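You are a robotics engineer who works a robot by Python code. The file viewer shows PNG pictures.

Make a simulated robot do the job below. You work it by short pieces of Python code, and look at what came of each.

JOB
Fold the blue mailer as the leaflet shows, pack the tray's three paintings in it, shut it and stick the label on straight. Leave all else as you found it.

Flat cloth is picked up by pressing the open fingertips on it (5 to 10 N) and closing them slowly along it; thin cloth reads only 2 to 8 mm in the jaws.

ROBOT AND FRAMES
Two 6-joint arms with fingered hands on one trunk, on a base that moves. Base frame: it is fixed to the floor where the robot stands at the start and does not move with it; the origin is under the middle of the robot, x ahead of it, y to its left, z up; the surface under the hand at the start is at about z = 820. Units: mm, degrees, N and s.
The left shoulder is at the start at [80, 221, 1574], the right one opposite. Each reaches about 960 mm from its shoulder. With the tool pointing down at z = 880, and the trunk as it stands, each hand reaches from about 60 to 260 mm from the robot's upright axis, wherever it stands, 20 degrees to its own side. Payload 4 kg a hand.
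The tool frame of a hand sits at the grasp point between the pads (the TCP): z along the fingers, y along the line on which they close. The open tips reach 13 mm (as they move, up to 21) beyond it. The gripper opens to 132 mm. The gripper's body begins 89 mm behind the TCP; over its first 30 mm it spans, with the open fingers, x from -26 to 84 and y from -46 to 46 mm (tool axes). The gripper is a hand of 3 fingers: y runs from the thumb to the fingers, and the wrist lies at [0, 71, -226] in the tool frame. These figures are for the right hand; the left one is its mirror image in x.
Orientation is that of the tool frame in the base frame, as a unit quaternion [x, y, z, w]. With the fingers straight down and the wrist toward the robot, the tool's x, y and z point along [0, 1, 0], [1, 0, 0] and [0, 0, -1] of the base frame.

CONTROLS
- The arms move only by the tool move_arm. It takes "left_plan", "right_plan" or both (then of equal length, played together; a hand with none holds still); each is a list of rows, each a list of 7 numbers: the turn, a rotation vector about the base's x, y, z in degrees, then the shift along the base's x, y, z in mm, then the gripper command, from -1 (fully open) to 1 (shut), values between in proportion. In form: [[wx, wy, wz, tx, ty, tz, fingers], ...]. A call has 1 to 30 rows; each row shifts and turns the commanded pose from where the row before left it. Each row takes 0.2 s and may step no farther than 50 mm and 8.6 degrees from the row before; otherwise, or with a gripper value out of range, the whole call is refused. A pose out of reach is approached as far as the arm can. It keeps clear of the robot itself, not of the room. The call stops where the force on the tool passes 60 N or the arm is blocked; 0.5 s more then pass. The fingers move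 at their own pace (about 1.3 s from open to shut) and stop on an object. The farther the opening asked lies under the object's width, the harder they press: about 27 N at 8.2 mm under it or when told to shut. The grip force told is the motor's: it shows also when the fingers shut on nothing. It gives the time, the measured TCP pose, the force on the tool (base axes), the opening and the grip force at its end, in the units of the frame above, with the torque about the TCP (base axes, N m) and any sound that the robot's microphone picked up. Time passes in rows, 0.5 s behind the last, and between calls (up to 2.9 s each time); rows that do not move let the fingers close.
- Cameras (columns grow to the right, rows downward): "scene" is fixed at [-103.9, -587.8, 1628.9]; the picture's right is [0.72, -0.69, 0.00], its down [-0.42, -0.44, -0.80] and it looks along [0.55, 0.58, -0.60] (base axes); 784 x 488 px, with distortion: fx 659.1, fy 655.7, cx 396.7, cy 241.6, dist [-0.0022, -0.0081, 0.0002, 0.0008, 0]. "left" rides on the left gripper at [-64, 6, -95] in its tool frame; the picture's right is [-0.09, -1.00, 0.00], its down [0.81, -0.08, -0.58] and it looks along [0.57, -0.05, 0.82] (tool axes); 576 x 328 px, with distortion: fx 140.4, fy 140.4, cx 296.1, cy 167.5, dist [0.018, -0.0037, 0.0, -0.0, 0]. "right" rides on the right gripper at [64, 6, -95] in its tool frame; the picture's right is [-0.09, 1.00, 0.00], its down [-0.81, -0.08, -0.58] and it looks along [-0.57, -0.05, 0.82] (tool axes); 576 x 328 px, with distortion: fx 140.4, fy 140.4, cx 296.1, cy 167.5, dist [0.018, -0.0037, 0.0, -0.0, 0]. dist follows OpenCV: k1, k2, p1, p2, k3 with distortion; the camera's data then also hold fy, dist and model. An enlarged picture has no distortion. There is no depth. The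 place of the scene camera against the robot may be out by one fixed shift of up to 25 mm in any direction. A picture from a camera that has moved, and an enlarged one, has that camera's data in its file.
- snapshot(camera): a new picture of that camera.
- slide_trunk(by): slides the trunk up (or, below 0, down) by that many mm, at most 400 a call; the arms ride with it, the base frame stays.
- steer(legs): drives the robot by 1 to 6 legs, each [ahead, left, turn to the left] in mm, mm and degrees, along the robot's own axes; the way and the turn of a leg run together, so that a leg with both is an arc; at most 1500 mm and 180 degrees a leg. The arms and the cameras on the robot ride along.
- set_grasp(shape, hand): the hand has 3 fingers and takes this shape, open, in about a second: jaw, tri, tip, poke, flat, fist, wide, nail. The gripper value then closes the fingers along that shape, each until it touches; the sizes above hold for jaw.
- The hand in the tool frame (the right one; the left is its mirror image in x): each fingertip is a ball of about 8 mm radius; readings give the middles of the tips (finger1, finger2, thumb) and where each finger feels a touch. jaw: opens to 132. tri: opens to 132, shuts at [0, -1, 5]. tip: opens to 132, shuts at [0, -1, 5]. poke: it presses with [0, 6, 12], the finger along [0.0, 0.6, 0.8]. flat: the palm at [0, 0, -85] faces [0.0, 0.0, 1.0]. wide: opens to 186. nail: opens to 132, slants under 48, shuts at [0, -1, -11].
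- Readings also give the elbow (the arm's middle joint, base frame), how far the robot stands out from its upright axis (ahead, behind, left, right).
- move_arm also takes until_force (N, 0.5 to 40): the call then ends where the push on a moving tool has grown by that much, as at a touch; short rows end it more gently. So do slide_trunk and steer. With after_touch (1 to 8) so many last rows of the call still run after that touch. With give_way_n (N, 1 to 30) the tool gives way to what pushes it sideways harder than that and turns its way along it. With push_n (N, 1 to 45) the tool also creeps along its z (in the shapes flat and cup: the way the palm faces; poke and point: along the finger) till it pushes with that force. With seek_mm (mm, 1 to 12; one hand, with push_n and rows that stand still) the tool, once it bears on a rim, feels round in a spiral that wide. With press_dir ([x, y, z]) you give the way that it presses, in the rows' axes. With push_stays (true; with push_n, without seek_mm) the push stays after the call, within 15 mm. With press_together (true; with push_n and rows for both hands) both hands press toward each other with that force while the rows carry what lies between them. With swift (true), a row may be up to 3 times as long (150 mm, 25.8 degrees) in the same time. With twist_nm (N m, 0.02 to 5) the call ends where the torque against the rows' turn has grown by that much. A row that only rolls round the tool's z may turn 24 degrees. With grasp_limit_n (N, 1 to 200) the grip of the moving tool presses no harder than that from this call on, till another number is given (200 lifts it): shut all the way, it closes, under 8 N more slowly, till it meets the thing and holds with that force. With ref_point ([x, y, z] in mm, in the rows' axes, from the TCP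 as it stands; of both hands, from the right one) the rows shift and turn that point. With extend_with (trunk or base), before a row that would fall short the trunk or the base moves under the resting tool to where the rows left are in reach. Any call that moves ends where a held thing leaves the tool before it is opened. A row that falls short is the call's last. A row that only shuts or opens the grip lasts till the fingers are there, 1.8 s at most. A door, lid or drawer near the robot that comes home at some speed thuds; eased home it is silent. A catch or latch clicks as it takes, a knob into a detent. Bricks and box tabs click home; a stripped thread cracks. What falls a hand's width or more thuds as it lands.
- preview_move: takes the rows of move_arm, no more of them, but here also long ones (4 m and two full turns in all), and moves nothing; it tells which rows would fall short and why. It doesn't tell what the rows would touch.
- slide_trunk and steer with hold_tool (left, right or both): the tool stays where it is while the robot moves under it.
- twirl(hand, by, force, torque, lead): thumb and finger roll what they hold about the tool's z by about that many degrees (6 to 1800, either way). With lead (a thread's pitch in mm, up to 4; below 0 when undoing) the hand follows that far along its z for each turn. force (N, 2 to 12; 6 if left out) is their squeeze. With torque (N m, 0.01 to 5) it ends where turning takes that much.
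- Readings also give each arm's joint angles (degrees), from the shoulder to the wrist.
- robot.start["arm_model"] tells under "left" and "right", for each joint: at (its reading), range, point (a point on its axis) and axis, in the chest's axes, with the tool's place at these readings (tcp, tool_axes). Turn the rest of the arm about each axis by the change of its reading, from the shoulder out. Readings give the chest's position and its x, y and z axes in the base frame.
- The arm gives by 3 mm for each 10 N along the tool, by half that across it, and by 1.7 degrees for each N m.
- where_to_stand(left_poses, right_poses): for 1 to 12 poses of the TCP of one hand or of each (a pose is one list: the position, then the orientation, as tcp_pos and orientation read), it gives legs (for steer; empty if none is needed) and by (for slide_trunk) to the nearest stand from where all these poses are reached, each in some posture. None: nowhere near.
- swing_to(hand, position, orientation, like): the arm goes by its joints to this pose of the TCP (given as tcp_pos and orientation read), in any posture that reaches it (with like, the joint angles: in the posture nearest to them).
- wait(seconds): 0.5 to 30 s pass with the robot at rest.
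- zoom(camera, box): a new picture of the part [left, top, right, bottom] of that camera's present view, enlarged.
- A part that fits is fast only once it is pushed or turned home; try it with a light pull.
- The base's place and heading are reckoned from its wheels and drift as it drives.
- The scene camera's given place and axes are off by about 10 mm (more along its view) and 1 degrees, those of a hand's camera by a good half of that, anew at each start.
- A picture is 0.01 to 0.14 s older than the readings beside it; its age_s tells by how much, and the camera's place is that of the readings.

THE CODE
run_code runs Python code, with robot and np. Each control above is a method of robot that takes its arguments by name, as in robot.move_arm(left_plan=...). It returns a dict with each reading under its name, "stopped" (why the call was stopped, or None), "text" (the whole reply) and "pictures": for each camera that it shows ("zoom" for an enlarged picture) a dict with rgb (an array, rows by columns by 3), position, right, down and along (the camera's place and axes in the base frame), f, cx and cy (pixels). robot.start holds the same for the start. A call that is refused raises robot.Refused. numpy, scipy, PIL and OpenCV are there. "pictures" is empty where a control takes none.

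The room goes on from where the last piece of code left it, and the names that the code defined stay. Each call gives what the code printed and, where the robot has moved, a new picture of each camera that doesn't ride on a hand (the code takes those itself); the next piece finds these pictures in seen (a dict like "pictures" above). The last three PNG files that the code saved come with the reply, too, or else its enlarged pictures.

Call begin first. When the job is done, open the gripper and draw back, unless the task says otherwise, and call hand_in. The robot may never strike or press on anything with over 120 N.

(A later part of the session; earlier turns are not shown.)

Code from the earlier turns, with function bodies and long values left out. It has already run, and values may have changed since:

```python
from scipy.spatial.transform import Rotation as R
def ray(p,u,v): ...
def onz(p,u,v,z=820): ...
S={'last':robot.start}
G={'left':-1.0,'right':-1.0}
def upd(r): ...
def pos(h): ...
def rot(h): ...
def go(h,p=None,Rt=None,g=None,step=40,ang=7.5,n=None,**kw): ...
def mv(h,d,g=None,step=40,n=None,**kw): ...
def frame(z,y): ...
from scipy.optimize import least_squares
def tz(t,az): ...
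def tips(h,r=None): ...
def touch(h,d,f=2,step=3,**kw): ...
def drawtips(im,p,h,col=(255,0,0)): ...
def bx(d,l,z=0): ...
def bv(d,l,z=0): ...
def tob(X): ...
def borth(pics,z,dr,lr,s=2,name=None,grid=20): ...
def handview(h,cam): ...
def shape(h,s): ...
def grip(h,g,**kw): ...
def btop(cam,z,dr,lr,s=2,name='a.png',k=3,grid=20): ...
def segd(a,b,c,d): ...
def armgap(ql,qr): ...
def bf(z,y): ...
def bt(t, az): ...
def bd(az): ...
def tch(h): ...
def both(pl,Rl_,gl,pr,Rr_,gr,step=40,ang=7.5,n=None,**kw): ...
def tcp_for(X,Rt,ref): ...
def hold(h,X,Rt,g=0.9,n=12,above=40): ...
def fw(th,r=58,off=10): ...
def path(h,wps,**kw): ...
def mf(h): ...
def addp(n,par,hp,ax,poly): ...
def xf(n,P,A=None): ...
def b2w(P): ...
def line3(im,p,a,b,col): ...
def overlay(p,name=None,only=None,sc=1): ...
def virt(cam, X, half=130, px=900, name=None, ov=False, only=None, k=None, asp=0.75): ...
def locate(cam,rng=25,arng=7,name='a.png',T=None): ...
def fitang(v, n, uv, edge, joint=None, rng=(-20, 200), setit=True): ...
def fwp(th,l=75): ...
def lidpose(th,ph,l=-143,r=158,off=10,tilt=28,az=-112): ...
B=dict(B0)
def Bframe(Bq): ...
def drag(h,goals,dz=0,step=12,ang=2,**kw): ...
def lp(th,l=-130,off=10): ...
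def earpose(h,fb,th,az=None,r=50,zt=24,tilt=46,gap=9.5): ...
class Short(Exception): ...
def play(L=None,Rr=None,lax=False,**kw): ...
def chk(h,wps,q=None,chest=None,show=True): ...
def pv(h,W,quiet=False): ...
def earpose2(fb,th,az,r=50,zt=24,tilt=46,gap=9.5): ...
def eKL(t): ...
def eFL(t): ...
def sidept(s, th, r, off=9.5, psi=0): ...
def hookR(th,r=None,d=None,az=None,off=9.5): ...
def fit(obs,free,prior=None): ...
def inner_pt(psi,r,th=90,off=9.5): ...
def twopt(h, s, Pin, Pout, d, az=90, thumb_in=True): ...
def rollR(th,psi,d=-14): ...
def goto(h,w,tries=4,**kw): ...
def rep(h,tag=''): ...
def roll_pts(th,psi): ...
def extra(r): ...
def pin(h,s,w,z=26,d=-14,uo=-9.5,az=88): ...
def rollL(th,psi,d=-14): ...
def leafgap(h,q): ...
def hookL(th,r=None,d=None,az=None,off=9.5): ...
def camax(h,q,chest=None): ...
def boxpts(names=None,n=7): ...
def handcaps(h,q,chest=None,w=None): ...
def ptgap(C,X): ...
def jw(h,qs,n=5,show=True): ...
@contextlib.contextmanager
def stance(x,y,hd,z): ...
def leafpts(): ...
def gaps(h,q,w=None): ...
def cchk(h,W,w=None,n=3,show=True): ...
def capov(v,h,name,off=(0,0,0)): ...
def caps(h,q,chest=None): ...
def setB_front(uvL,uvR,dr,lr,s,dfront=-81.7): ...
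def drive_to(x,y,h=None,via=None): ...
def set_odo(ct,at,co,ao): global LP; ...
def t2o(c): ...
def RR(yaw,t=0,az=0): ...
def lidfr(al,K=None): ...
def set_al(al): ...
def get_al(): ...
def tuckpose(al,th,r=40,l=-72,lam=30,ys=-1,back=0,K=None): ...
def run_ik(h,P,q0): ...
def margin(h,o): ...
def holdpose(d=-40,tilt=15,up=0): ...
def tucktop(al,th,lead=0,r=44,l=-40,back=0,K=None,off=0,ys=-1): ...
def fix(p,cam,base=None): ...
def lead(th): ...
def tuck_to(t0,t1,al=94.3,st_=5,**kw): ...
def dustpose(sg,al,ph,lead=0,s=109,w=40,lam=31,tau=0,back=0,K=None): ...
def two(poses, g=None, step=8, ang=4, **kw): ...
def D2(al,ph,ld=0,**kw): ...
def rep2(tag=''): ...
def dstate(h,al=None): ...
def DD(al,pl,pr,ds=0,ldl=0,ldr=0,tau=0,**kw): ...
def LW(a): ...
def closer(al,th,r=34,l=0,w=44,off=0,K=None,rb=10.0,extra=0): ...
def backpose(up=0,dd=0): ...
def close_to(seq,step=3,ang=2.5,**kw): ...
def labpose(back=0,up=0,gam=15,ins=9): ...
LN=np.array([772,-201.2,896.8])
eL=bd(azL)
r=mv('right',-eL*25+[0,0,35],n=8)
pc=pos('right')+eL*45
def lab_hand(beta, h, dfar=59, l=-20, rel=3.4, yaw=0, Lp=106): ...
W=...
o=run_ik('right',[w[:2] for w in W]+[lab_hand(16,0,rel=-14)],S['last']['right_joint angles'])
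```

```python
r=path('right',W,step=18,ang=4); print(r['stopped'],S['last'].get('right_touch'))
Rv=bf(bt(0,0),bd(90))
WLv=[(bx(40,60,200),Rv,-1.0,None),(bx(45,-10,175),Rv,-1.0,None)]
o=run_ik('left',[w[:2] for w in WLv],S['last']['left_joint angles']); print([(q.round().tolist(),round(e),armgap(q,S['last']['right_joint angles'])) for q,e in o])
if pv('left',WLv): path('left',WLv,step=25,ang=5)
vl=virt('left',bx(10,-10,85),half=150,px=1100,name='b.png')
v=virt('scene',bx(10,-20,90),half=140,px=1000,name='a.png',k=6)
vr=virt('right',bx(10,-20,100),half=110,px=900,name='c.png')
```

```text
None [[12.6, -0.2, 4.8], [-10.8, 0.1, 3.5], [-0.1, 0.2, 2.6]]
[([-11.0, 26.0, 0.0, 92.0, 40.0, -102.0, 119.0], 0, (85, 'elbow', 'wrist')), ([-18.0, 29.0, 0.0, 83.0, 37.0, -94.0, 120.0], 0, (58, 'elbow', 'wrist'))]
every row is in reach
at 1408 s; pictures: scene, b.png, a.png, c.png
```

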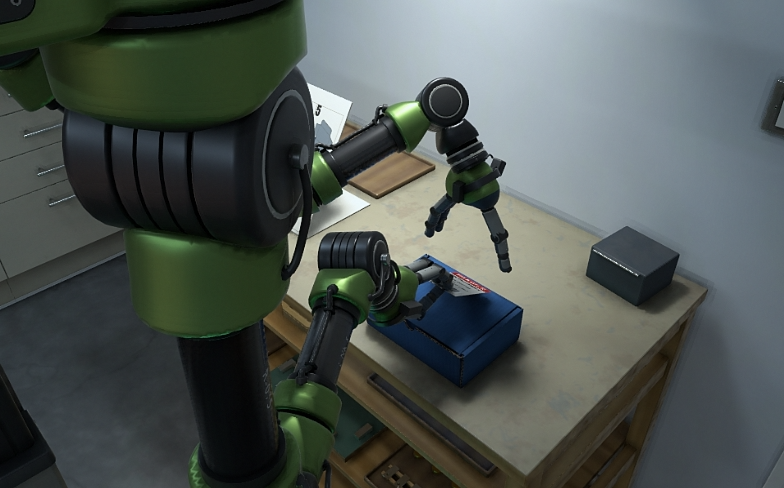

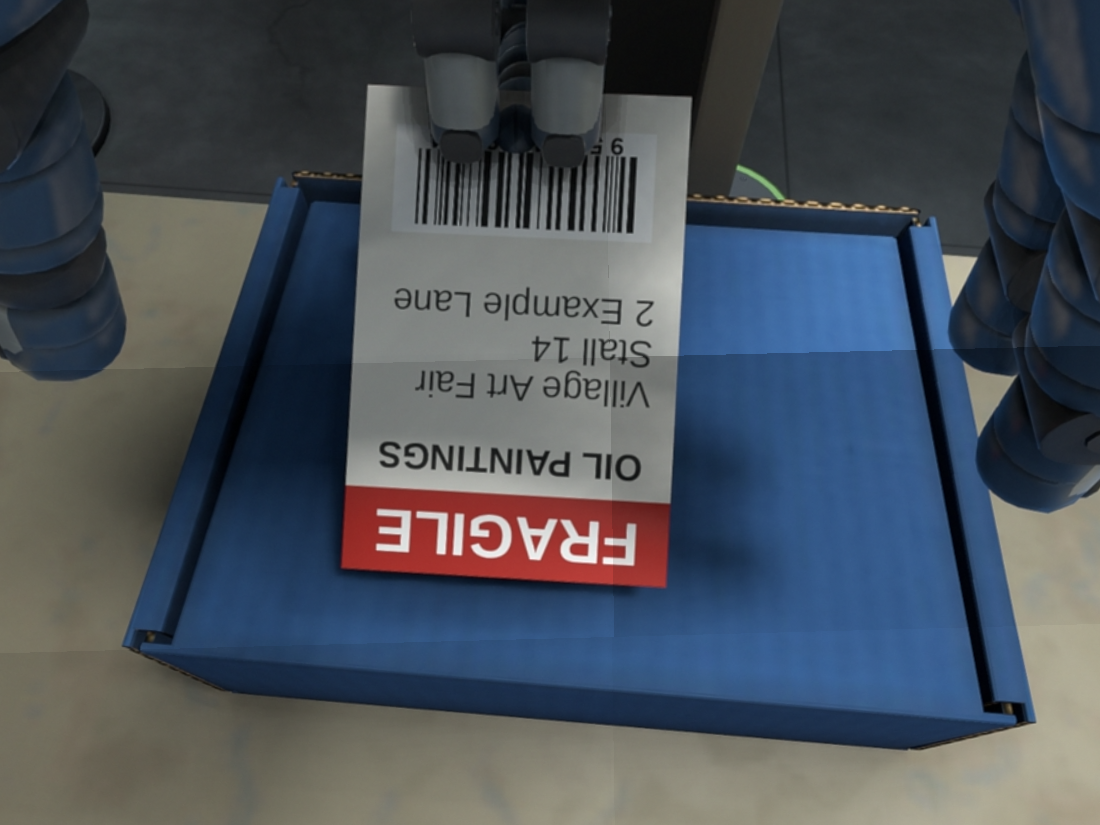

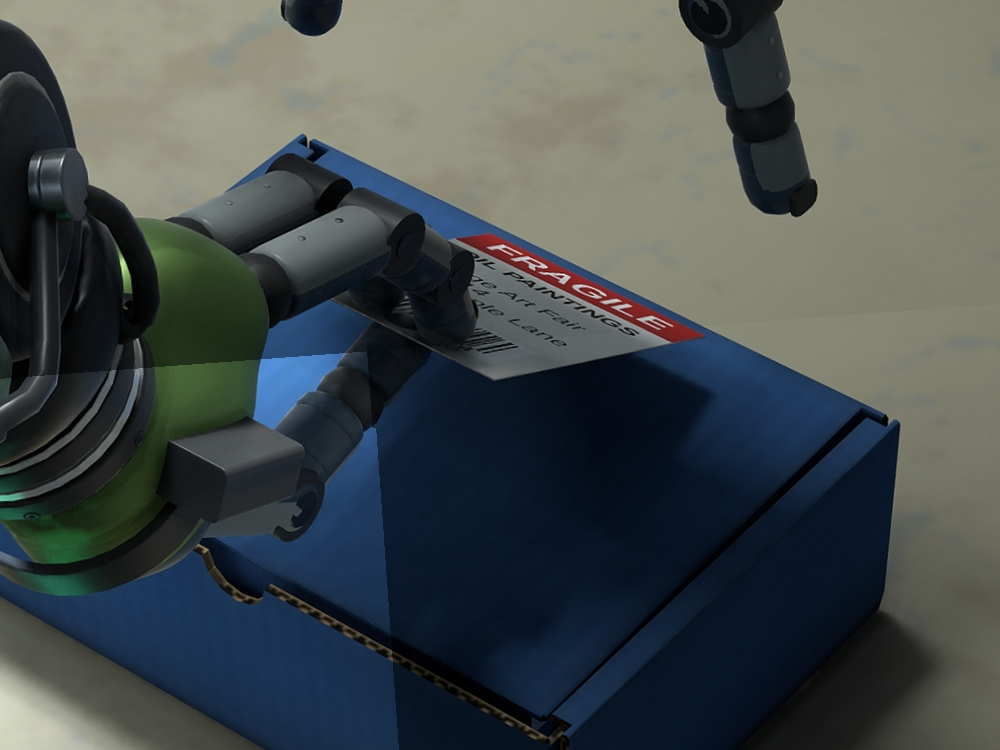

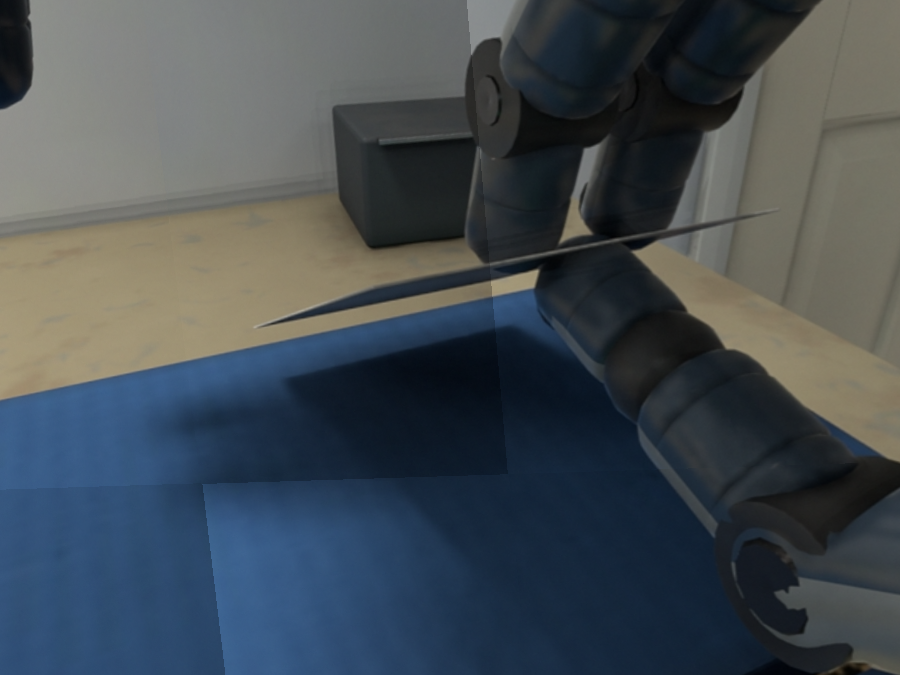

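```python
def box_from(v,pts,z=74):
    P=np.array([onz(v,*uv,820+z)[:2] for uv in pts])  # back-right, back-left, front-left, front-right
    c=P.mean(0); ex=(P[0]+P[1]-P[2]-P[3]); ey=(P[1]+P[2]-P[0]-P[3])
    a1=np.degrees(np.arctan2(ex[1],ex[0])); a2=np.degrees(np.arctan2(ey[1],ey[0]))-90
    print('box',c.round(1),round(a1,2),round(a2,2),'size',(np.linalg.norm(ex)/2).round(1),(np.linalg.norm(ey)/2).round(1)); return c,(a1+2*a2)/3
c,a=box_from(vl,[(123,645),(1036,722),(934,218),(277,179)]); print(B)
B['c']=c; B['a']=float(a)
LC4=np.array([[-57,-38,0],[-57,38,0],[57,38,0],[57,-38,0.]])  # near-right, near-left, far-left, far-right
def fitlab(obs,x0):
    rays=[(i,*ray(v_,*uv),wt) for v_,i,uv,wt in obs]
    def pts(x): return bx(*x[:3])+(R.from_euler('z',B['a'],degrees=True)*R.from_euler('ZYX',x[3:],degrees=True)).apply(LC4)
    def f(x):
        P=pts(x); return np.concatenate([wt*np.cross(P[i]-o,d) for i,o,d,wt in rays])
    s=least_squares(f,x0); P=pts(s.x)
    print('label d,l,z,yaw,pitch,roll',s.x.round(1),'res',[round(float(np.linalg.norm(np.cross(P[i]-o,d))),1) for i,o,d,wt in rays]); print(np.array([tob(p) for p in P]).round(1)); return s.x
xl=fitlab([(vl,0,(368,85),1),(vl,1,(692,97),1),(vl,2,(666,587),1),(vl,3,(341,568),1)],[5,-20,115,0,27,0])
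xl=fitlab([(vl,0,(368,85),1),(vl,1,(692,97),1),(vl,2,(666,587),1),(vl,3,(341,568),1),(vr,2,(254,328),.7),(vr,1,(375,287),.7),(vr,0,(779,210),.7),(v,0,(494,380),.3),(v,3,(706,337),.3)],xl)
print(tob(pos('right')),[tob(t).round(1) for t in tips('right')])
```

```text
box [503.5 -42.2] -0.74 -0.83 size 157.7 222.6
{'c': array([504. , -42.4]), 'a': -0.2014470554245341}
label d,l,z,yaw,pitch,roll [  9.6 -18.2 120.8   1.1  27.8   0.4] res [0.1, 0.1, 0.1, 0.1]
[[-40.1 -57.2 147.2]
 [-41.4  18.8 147.7]
 [ 59.4  20.8  94.5]
 [ 60.7 -55.2  94. ]]
label d,l,z,yaw,pitch,roll [  7.4 -18.8 117.7   1.1  28.   -0.1] res [0.8, 1.6, 1.6, 1.3, 1.8, 1.0, 2.1, 0.9, 0.9]
[[-42.1 -57.8 144.5]
 [-43.7  18.2 144.3]
 [ 57.   20.2  90.9]
 [ 58.6 -55.8  91. ]]
[-38.2 -23.5 140.3] [array([-32.3, -12.3, 144.5]), array([-32.4, -36.1, 144.2]), array([-38.6, -23.9, 132.3])]
at 1408 s; pictures: none, as the robot has not moved
```

```python
cL=bx(7.4,-18.8,117.7); Rz=R.from_euler('z',-1.1,degrees=True)
pn=cL+Rz.apply(pos('right')-cL)+bv(0.7,-1.0,0); Rn=Rz*rot('right')
go('right',pn+[0,0,-12],Rn,n=6)
vl=virt('left',bx(10,-10,85),half=150,px=1100,name='b.png')
vr=virt('right',bx(10,-20,90),half=110,px=900,name='c.png')
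print(mf('right'),tob(pos('right')))
```

```text
[-0.1  0.1 -0.2] [-36.  -23.9 128.5]
at 1410 s; pictures: scene, b.png, c.png
```

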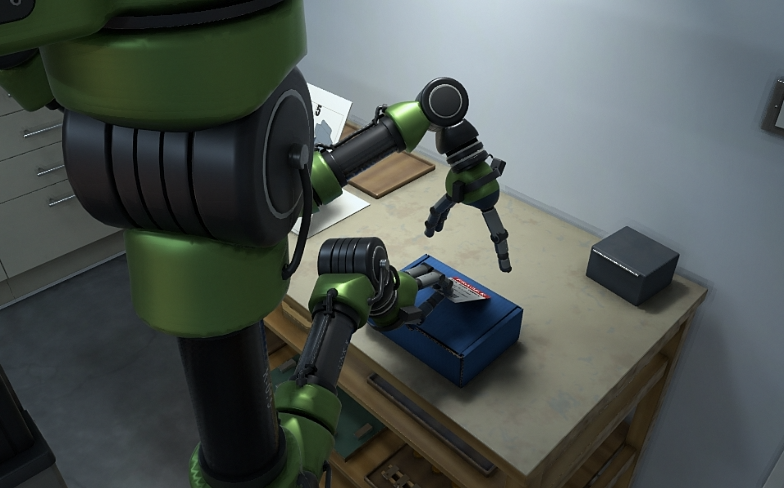

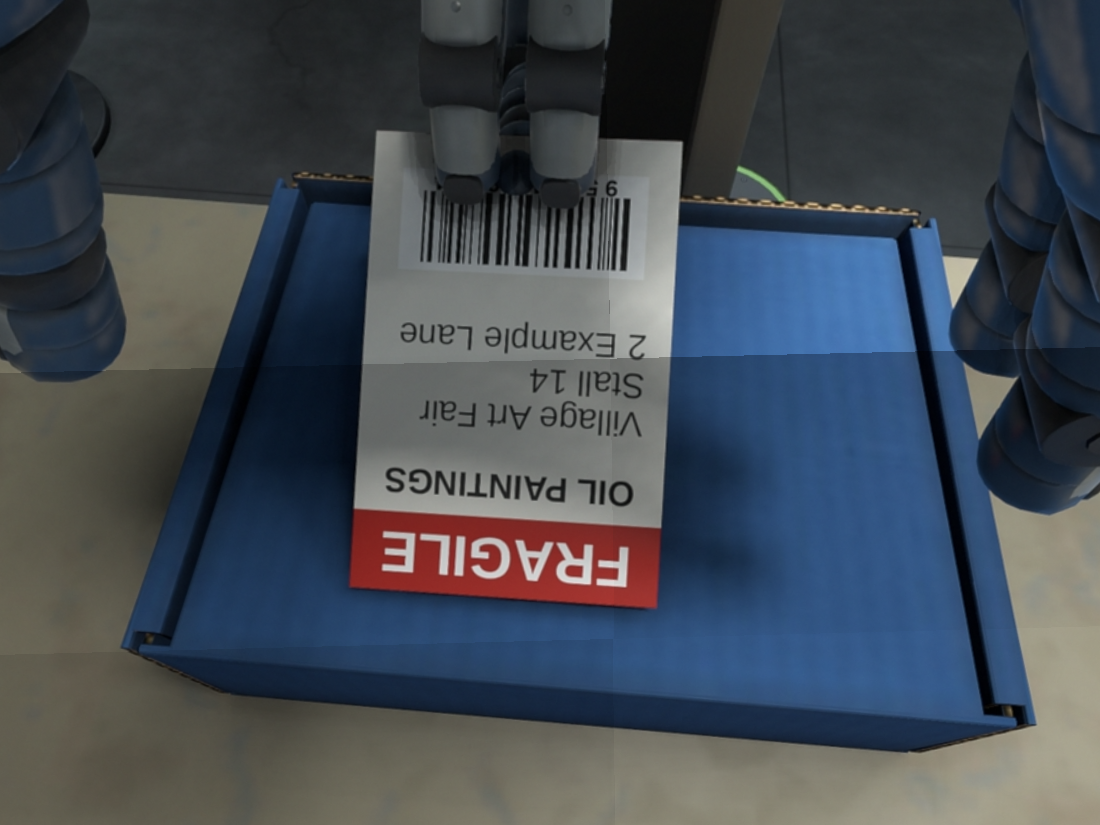

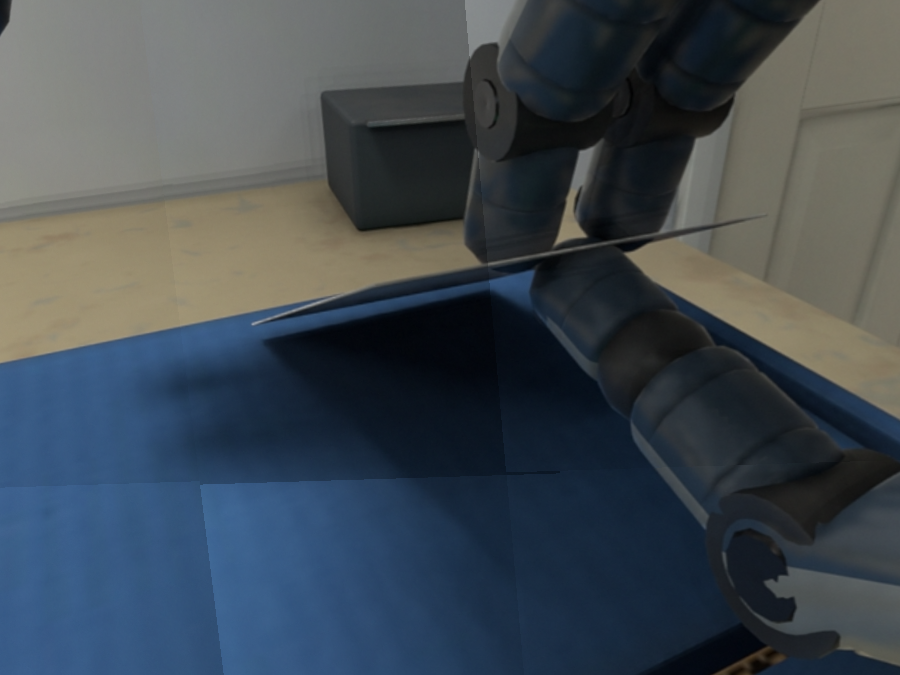

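```python
xl=fitlab([(vl,0,(376,131),1),(vl,1,(683,142),1),(vl,2,(657,608),1),(vl,3,(350,587),1)],xl)
xl=fitlab([(vl,0,(376,131),1),(vl,1,(683,142),1),(vl,2,(657,608),1),(vl,3,(350,587),1),(vr,2,(251,324),.7),(vr,1,(372,286),.7),(vr,0,(767,215),.7)],xl)
print([tob(onz(vl,*uv,820+79)).round(1) for uv in ((657,608),(350,587))])
```

```text
label d,l,z,yaw,pitch,roll [ 10.5 -18.6 108.5   1.   28.2   1.3] res [0.1, 0.1, 0.1, 0.1]
[[-39.5 -57.5 134.6]
 [-39.9  18.5 136.2]
 [ 60.6  20.2  82.3]
 [ 61.  -55.8  80.8]]
label d,l,z,yaw,pitch,roll [  9.1 -19.  106.4   0.9  27.8   1.1] res [0.7, 1.0, 1.0, 0.7, 1.5, 0.3, 1.1]
[[-41.  -57.8 132.4]
 [-41.6  18.2 133.6]
 [ 59.2  19.8  80.4]
 [ 59.8 -56.2  79.2]]
[array([59.6, 20.6, 79. ]), array([ 60.5, -56.3,  79. ])]
at 1410 s; pictures: none, as the robot has not moved
```

```python
print('hand x axis in box frame',np.degrees(np.arctan2(*rot('right').apply([1,0,0])[[1,0]]))-90-B['a'],'cmd',np.degrees(np.arctan2(*Rn.apply([1,0,0])[[1,0]]))-90-B['a'])
cL=bx(9.1,-19,106.4); Rz=R.from_euler('z',-0.9,degrees=True)
pn=cL+Rz.apply(pos('right')-cL)+bv(-1.0,-0.8,0); Rn=Rz*rot('right')
go('right',pn+[0,0,-2],Rn,n=4); play(Rr=[[0]*6+[1.0]]*2)
print('hand',np.degrees(np.arctan2(*rot('right').apply([1,0,0])[[1,0]]))-90-B['a'],tob(pos('right')))
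vl=virt('left',bx(10,-10,85),half=150,px=1100,name='b.png')
```

```text
hand x axis in box frame -0.30239206735962265 cmd -0.5024849488556274
hand -1.3603043099123968 [-38.  -22.5 127.9]
at 1413 s; pictures: scene, b.png
```

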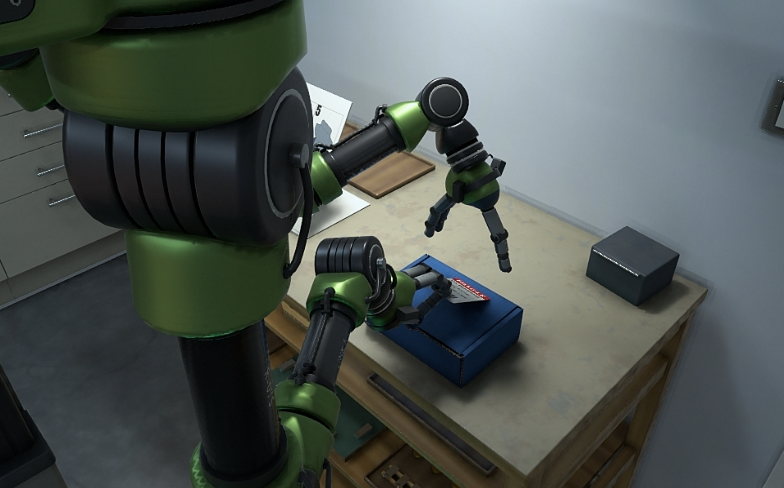

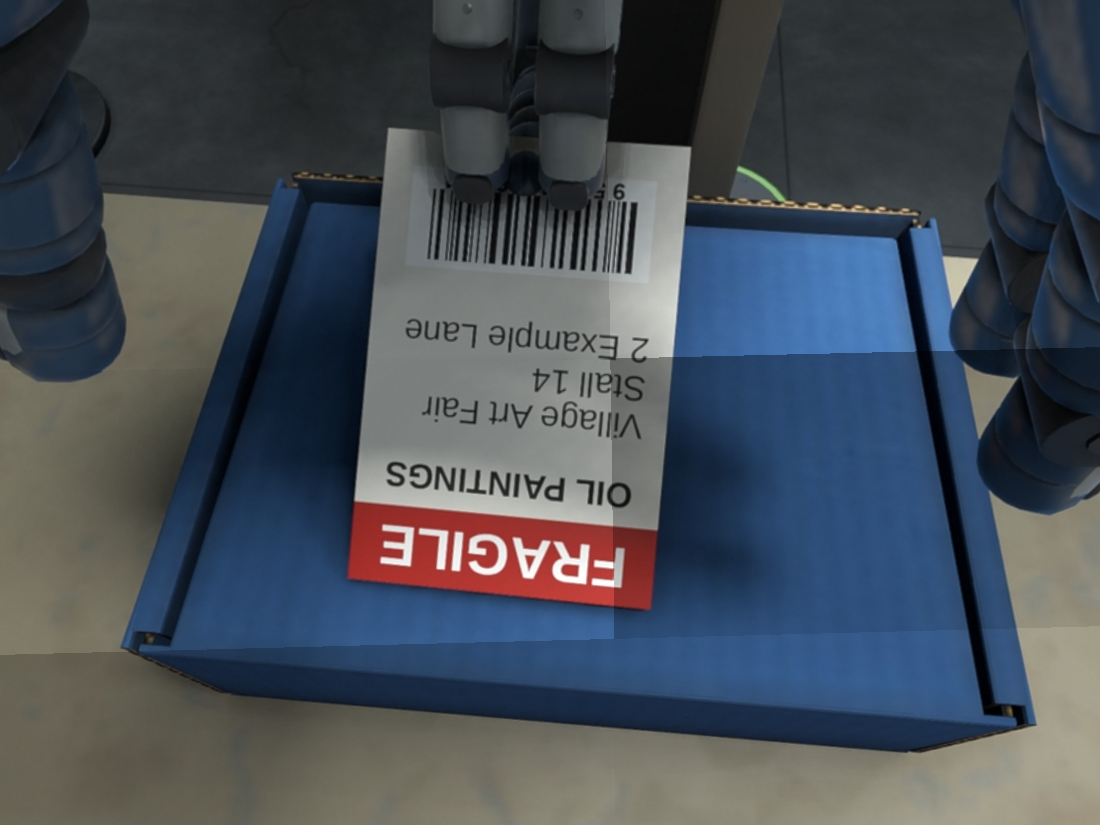

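```python
xl=fitlab([(vl,0,(388,128),1),(vl,1,(691,147),1),(vl,2,(651,610),1),(vl,3,(348,578),1)],xl)
print(np.round(rot('right').apply([1,0,0]),3),np.round(Rn.apply([1,0,0]),3))
```

```text
label d,l,z,yaw,pitch,roll [  9.4 -18.2 107.3  -1.1  28.    1.4] res [0.0, 0.0, 0.1, 0.1]
[[-42.1 -55.2 133.3]
 [-39.8  20.7 134.9]
 [ 60.8  18.8  81.3]
 [ 58.5 -57.1  79.7]]
[0. 1. 0.] [0. 1. 0.]
at 1413 s; pictures: none, as the robot has not moved
```

```python
cL=bx(9,-18.5,105.5); Rz=R.from_euler('z',0.8,degrees=True)
pn=cL+Rz.apply(pos('right')-cL)+bv(-0.5,-1.2,0); Rn=Rz*rot('right')
go('right',pn+[0,0,-5],Rn,n=5); print(mf('right'),tob(pos('right')))
P0=tob(pos('right')+rot('right').apply([0,0,4])); R0=rot('right'); E=np.array([58.3,P0[1],73.7]); Lp=np.linalg.norm(P0-E); b0=np.degrees(np.arcsin((P0[2]-E[2])/Lp)); print(Lp,b0)
W=[]
for f in np.linspace(0,1,7)[1:]:
    b=np.radians(b0+(18-b0)*f); P=E+Lp*np.array([-np.cos(b),0,np.sin(b)])
    Rt=R.from_rotvec(bv(0,1,0)*np.radians(9.5*f))*R0; W.append((tcp_for(bx(*P),Rt,(0,0,4)),Rt,1.0,None))
print('pitch',90-np.degrees(np.arccos(-W[-1][1].apply([0,0,1])[2])))
r=path('right',W,step=3,ang=2,until_force=4); print(r['stopped'],mf('right'),S['last'].get('right_touch'))
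vl=virt('left',bx(10,-10,85),half=150,px=1100,name='b.png')
vr=virt('right',bx(0,-20,85),half=110,px=900,name='c.png')
```

```text
[-0.1 -0.1 -0.1] [-37.6 -24.7 121.3]
103.09559556837293 26.49357760353389
pitch 33.22371363298357
None [0.  0.1 0.8] [[13.1, 0.4, 5.6], [-11.8, 0.4, 6.3], [0.0, -1.6, 1.9]]
at 1418 s; pictures: scene, b.png, c.png
```

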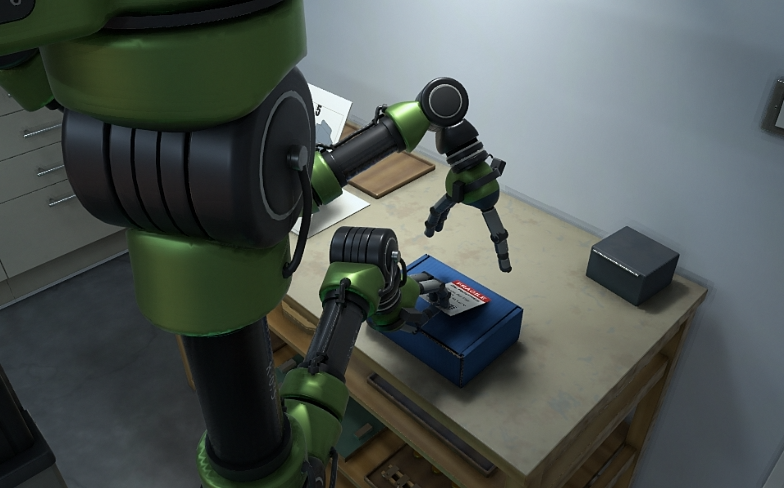

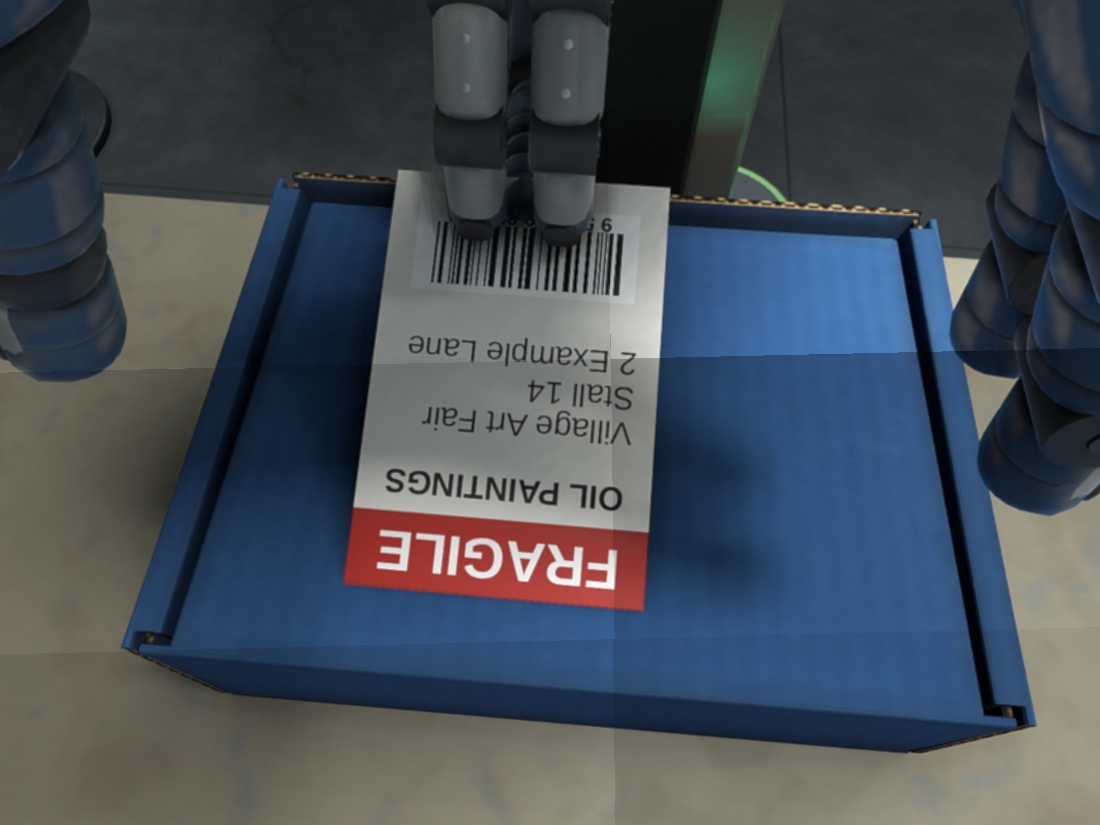

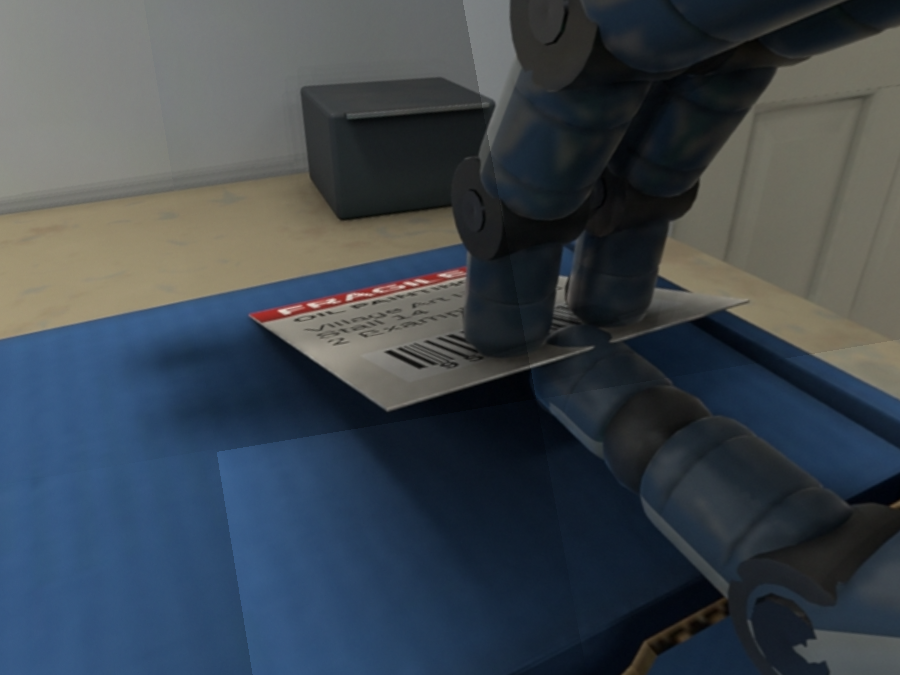

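```python
xl=fitlab([(vl,0,(398,170),1),(vl,1,(670,187),1),(vl,2,(644,611),1),(vl,3,(344,584),1)],xl)
print([tob(onz(vl,*uv,820+74)).round(1) for uv in ((644,611),(344,584))])
Rpin=bf(bt(0,0),bd(77)); gp=1-38/66
def pinpose(up,d=52.5,l=-47): return tcp_for(bx(d,l,86+up),Rpin,(0,-28,4)),Rpin
o=run_ik('left',[pinpose(40),pinpose(0)],S['last']['left_joint angles']); qr=S['last']['right_joint angles']
from itertools import product
def handgap(ql,qr,wl,wr): return min((round(segd(a,b,c,d)-r1-r2),n1,n2) for (n1,a,b,r1),(n2,c,d,r2) in product(handcaps('left',ql,w=wl),handcaps('right',qr,w=wr)))
print([(q.round().tolist(),round(e),handgap(q,qr,38,0)) for q,e in o]); print(handgap(S['last']['left_joint angles'],qr,132,0))
```

```text
label d,l,z,yaw,pitch,roll [  5.6 -20.   95.   -0.5  17.7   0.4] res [0.0, 0.0, 0.0, 0.0]
[[-49.1 -57.6 112. ]
 [-48.3  18.4 112.6]
 [ 60.3  17.6  77.9]
 [ 59.5 -58.4  77.3]]
[array([59.3, 18. , 74. ]), array([ 58.6, -59.4,  74. ])]
[([-18.0, 33.0, 0.0, 68.0, 40.0, -94.0, 103.0], 0, (52, 'elbow', 'wrist')), ([-18.0, 33.0, 0.0, 62.0, 40.0, -89.0, 99.0], 0, (52, 'elbow', 'wrist'))]
(54, 'cuff', 'wrist')
at 1418 s; pictures: none, as the robot has not moved
```

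```python
go('left',*pinpose(35),g=gp,step=15)
go('left',*pinpose(10),step=8)
r=touch('left',[0,0,-16],1.5,1.5); print(r['stopped'],[tob(t).round(1) for t in tips('left')],tch('left'))
r=play(L=[[0]*6+[gp]]*4,push_n=5,push_stays=True,press_dir=[0,0,-1]); upd(r); print(r['left_force'],r['right_force'],tch('left'),[tob(t).round(1) for t in tips('left')])
vr=virt('right',bx(0,-20,85),half=110,px=900,name='c.png')
v=virt('scene',bx(10,-20,90),half=140,px=1000,name='a.png',k=6)
```

```text
stopped in row 9 (left hand): the force on the tool changed by as much as was asked; the commanded pose now lies on the row's line, as far along as the tool got [array([74.8,  1.9, 88. ]), array([51.9,  7.4, 87.7]), array([ 51.7, -49.6,  88.6])] None
[-0.2, -0.2, 5.1] [-1.1, 0.9, 0.4] [None, None, [47.4, -48.9, 76.7]] [array([76.6,  2.5, 86.2]), array([53.7,  7.9, 86. ]), array([ 53.5, -49. ,  86.5])]
at 1425 s; pictures: scene, c.png, a.png
```

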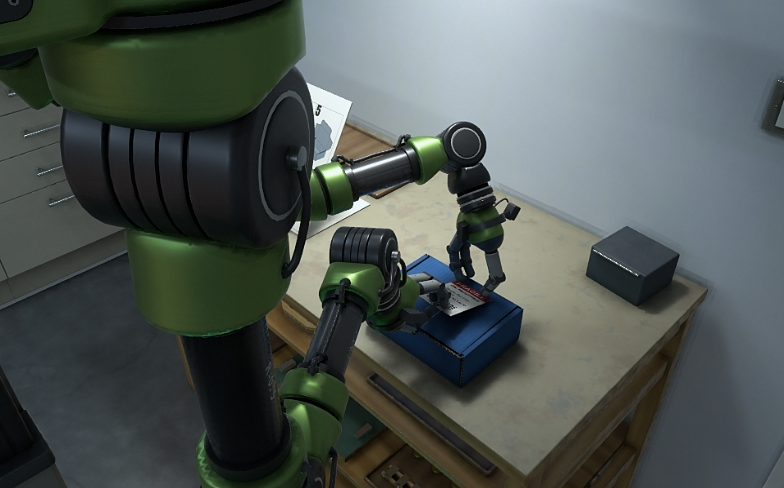

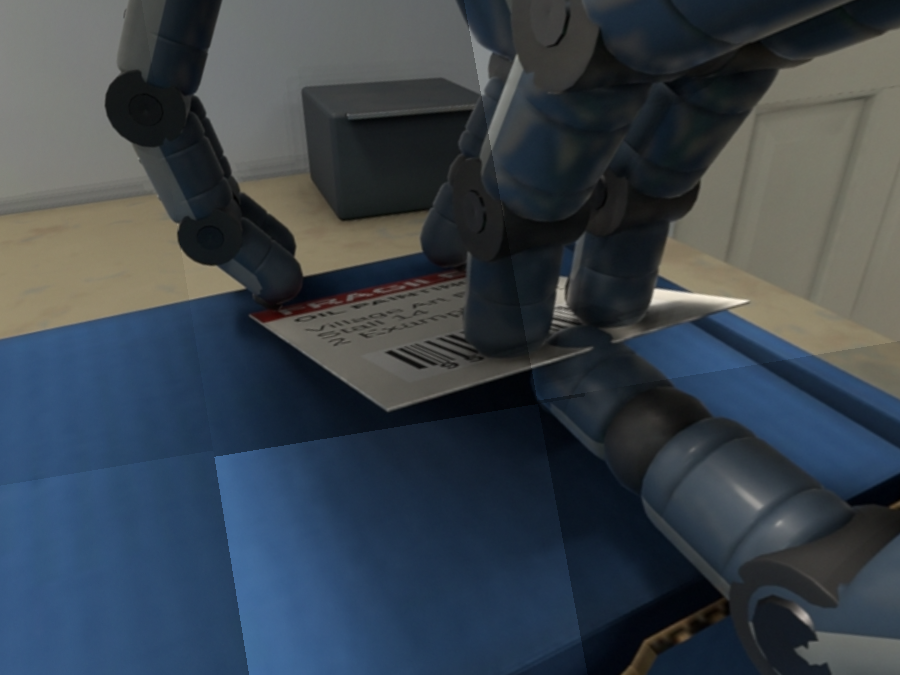

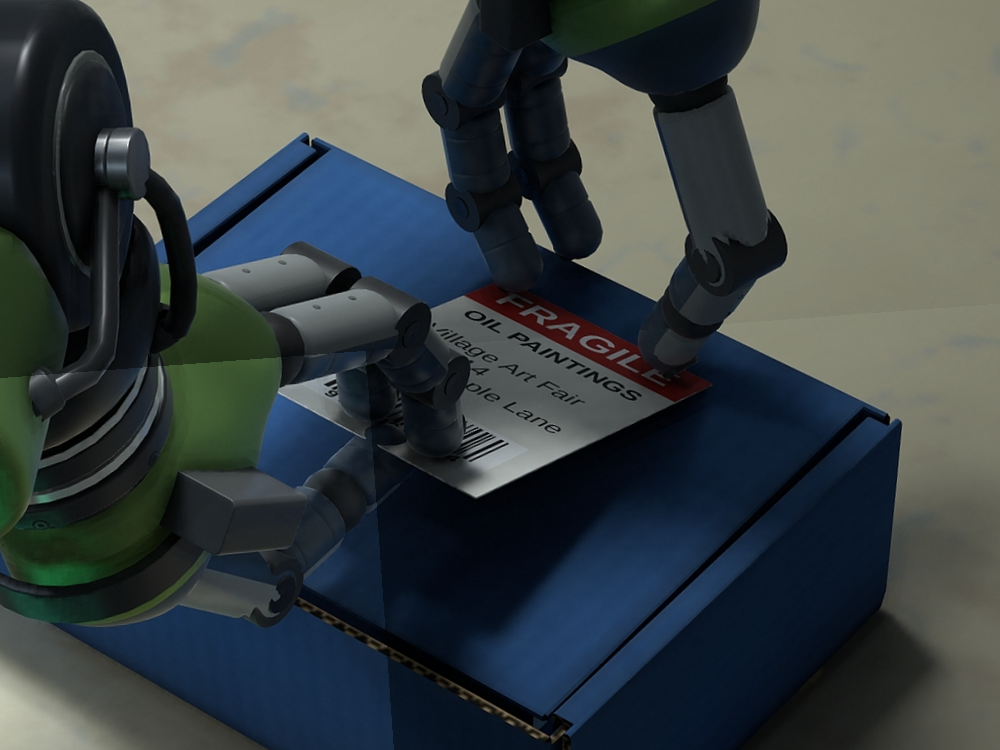

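```python
import inspect
rep2()
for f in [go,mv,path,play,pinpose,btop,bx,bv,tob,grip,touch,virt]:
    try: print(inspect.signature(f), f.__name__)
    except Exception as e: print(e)
print(tips('right'),tips('left'))
print([tob(p) for p in tips('right').values()] if isinstance(tips('right'),dict) else [tob(p) for p in tips('right')])
print(G, B)
```

```text
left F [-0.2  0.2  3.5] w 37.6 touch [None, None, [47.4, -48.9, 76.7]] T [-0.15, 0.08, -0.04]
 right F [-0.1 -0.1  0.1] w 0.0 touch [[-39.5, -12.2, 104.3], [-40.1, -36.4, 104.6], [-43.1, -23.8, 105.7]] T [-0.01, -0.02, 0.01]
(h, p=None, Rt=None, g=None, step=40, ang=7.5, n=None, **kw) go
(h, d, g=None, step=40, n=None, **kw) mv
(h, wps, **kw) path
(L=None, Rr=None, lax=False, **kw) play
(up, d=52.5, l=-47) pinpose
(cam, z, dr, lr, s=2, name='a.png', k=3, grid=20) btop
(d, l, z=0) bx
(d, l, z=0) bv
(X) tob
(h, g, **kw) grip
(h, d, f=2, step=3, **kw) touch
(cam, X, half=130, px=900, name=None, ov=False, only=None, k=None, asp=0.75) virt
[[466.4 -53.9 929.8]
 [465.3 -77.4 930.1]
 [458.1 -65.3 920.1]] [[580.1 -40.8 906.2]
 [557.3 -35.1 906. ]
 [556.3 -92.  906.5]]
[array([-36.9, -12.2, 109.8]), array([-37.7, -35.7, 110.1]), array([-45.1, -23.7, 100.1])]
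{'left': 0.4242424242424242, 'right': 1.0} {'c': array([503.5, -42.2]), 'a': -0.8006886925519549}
at 1425 s; pictures: none, as the robot has not moved
```

```python
v=virt('scene',bx(0,-20,80),half=180,px=900,name='a.png')
from PIL import Image
p=robot.snapshot(camera='left')['pictures']['left']; Image.fromarray(p['rgb']).resize((1152,656)).save('b.png')
p=robot.snapshot(camera='right')['pictures']['right']; Image.fromarray(p['rgb']).resize((1152,656)).save('c.png')
print(rot('right').as_matrix() if hasattr(rot('right'),'as_matrix') else rot('right'))
print(tob(pos('right')))
```

```text
[[ 0.   0.5  0.8]
 [ 1.  -0.  -0. ]
 [-0.   0.8 -0.5]]
[-44.6 -23.8 107.7]
at 1425 s; pictures: a.png, b.png, c.png
```

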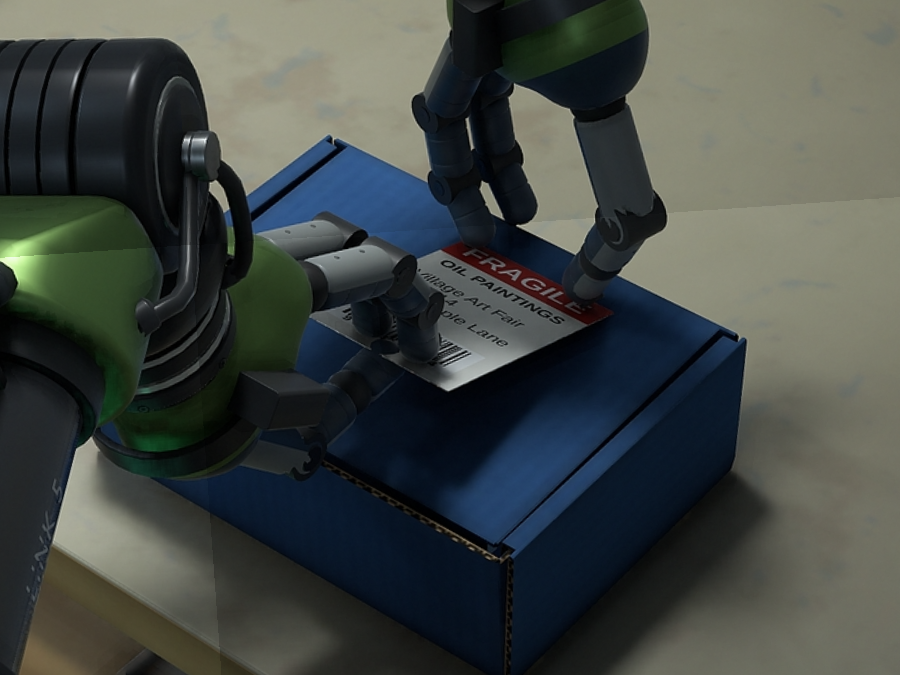

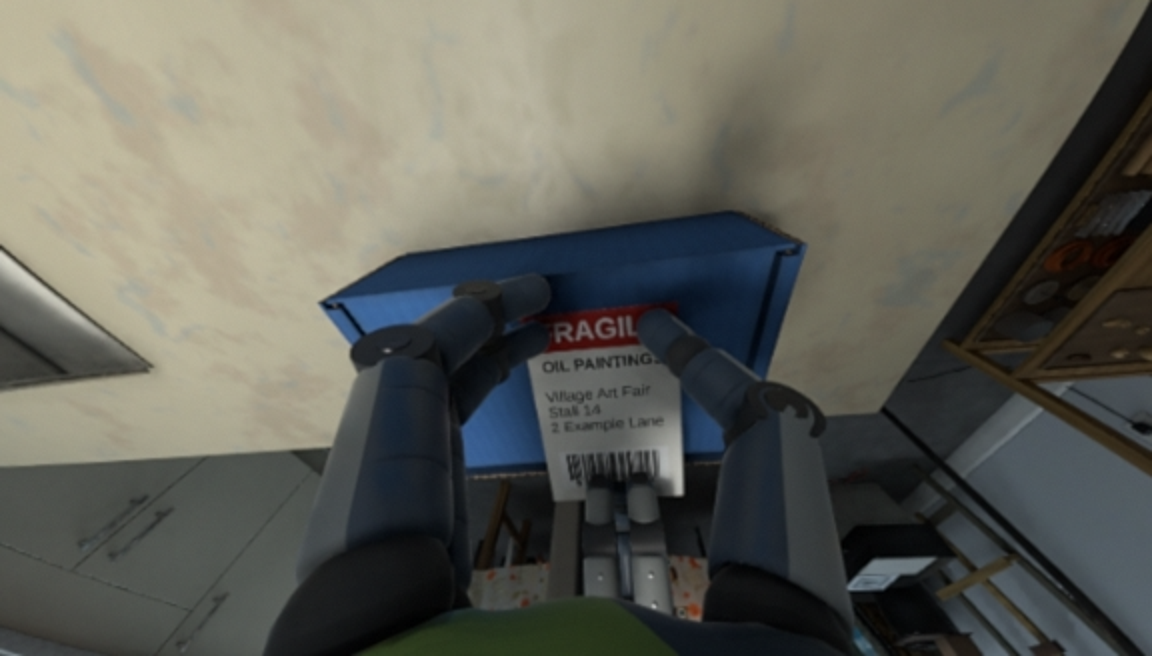

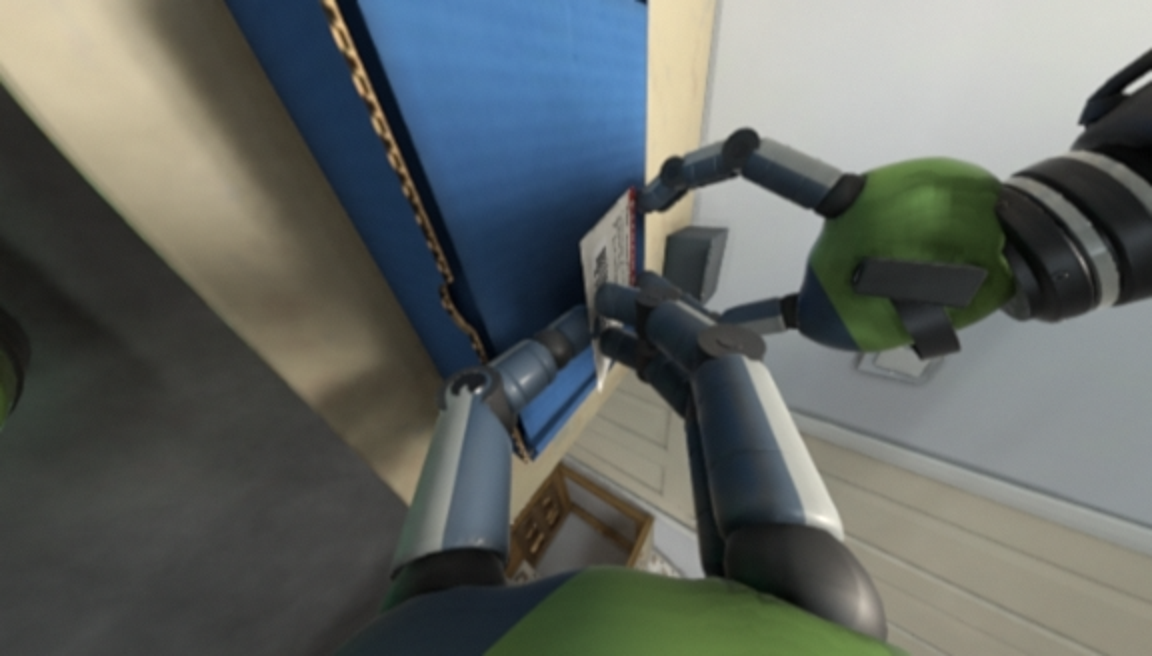

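```python
Rm=rot('right').as_matrix() if hasattr(rot('right'),'as_matrix') else rot('right')
y=Rm[:,1]
rows=[[0,0,0,*(y*2.0),1-0.06*(i+1)] for i in range(3)]
rows+= [[0,0,0,0,0,0,0.82]]*2
r=robot.move_arm(right_plan=[[float(x) for x in q] for q in rows]); upd(r); G['right']=0.82
print(r['stopped']); rep2()
print([tob(p) for p in tips('right')])
v=virt('scene',bx(0,-20,80),half=150,px=900,name='a.png')
p=robot.snapshot(camera='left')['pictures']['left']; Image.fromarray(p['rgb']).resize((1152,656)).save('b.png')
p=robot.snapshot(camera='right')['pictures']['right']; Image.fromarray(p['rgb']).resize((1152,656)).save('c.png')
```

```text
None
 left F [0.7 0.  5.2] w 36.9 touch [None, [49.0, 8.1, 75.9], [47.1, -49.8, 76.7]] T [-0.12, 0.07, 0.05]
 right F [-0.1 -0.2 -0.8] w 13.6 touch [None, None, [-46.5, -22.5, 103.7]] T [0.0, -0.01, -0.01]
[array([-30.4, -10.9, 120.6]), array([-30.1, -35.5, 120.4]), array([-48.8, -22.5,  95.5])]
at 1427 s; pictures: scene, a.png, b.png, c.png
```

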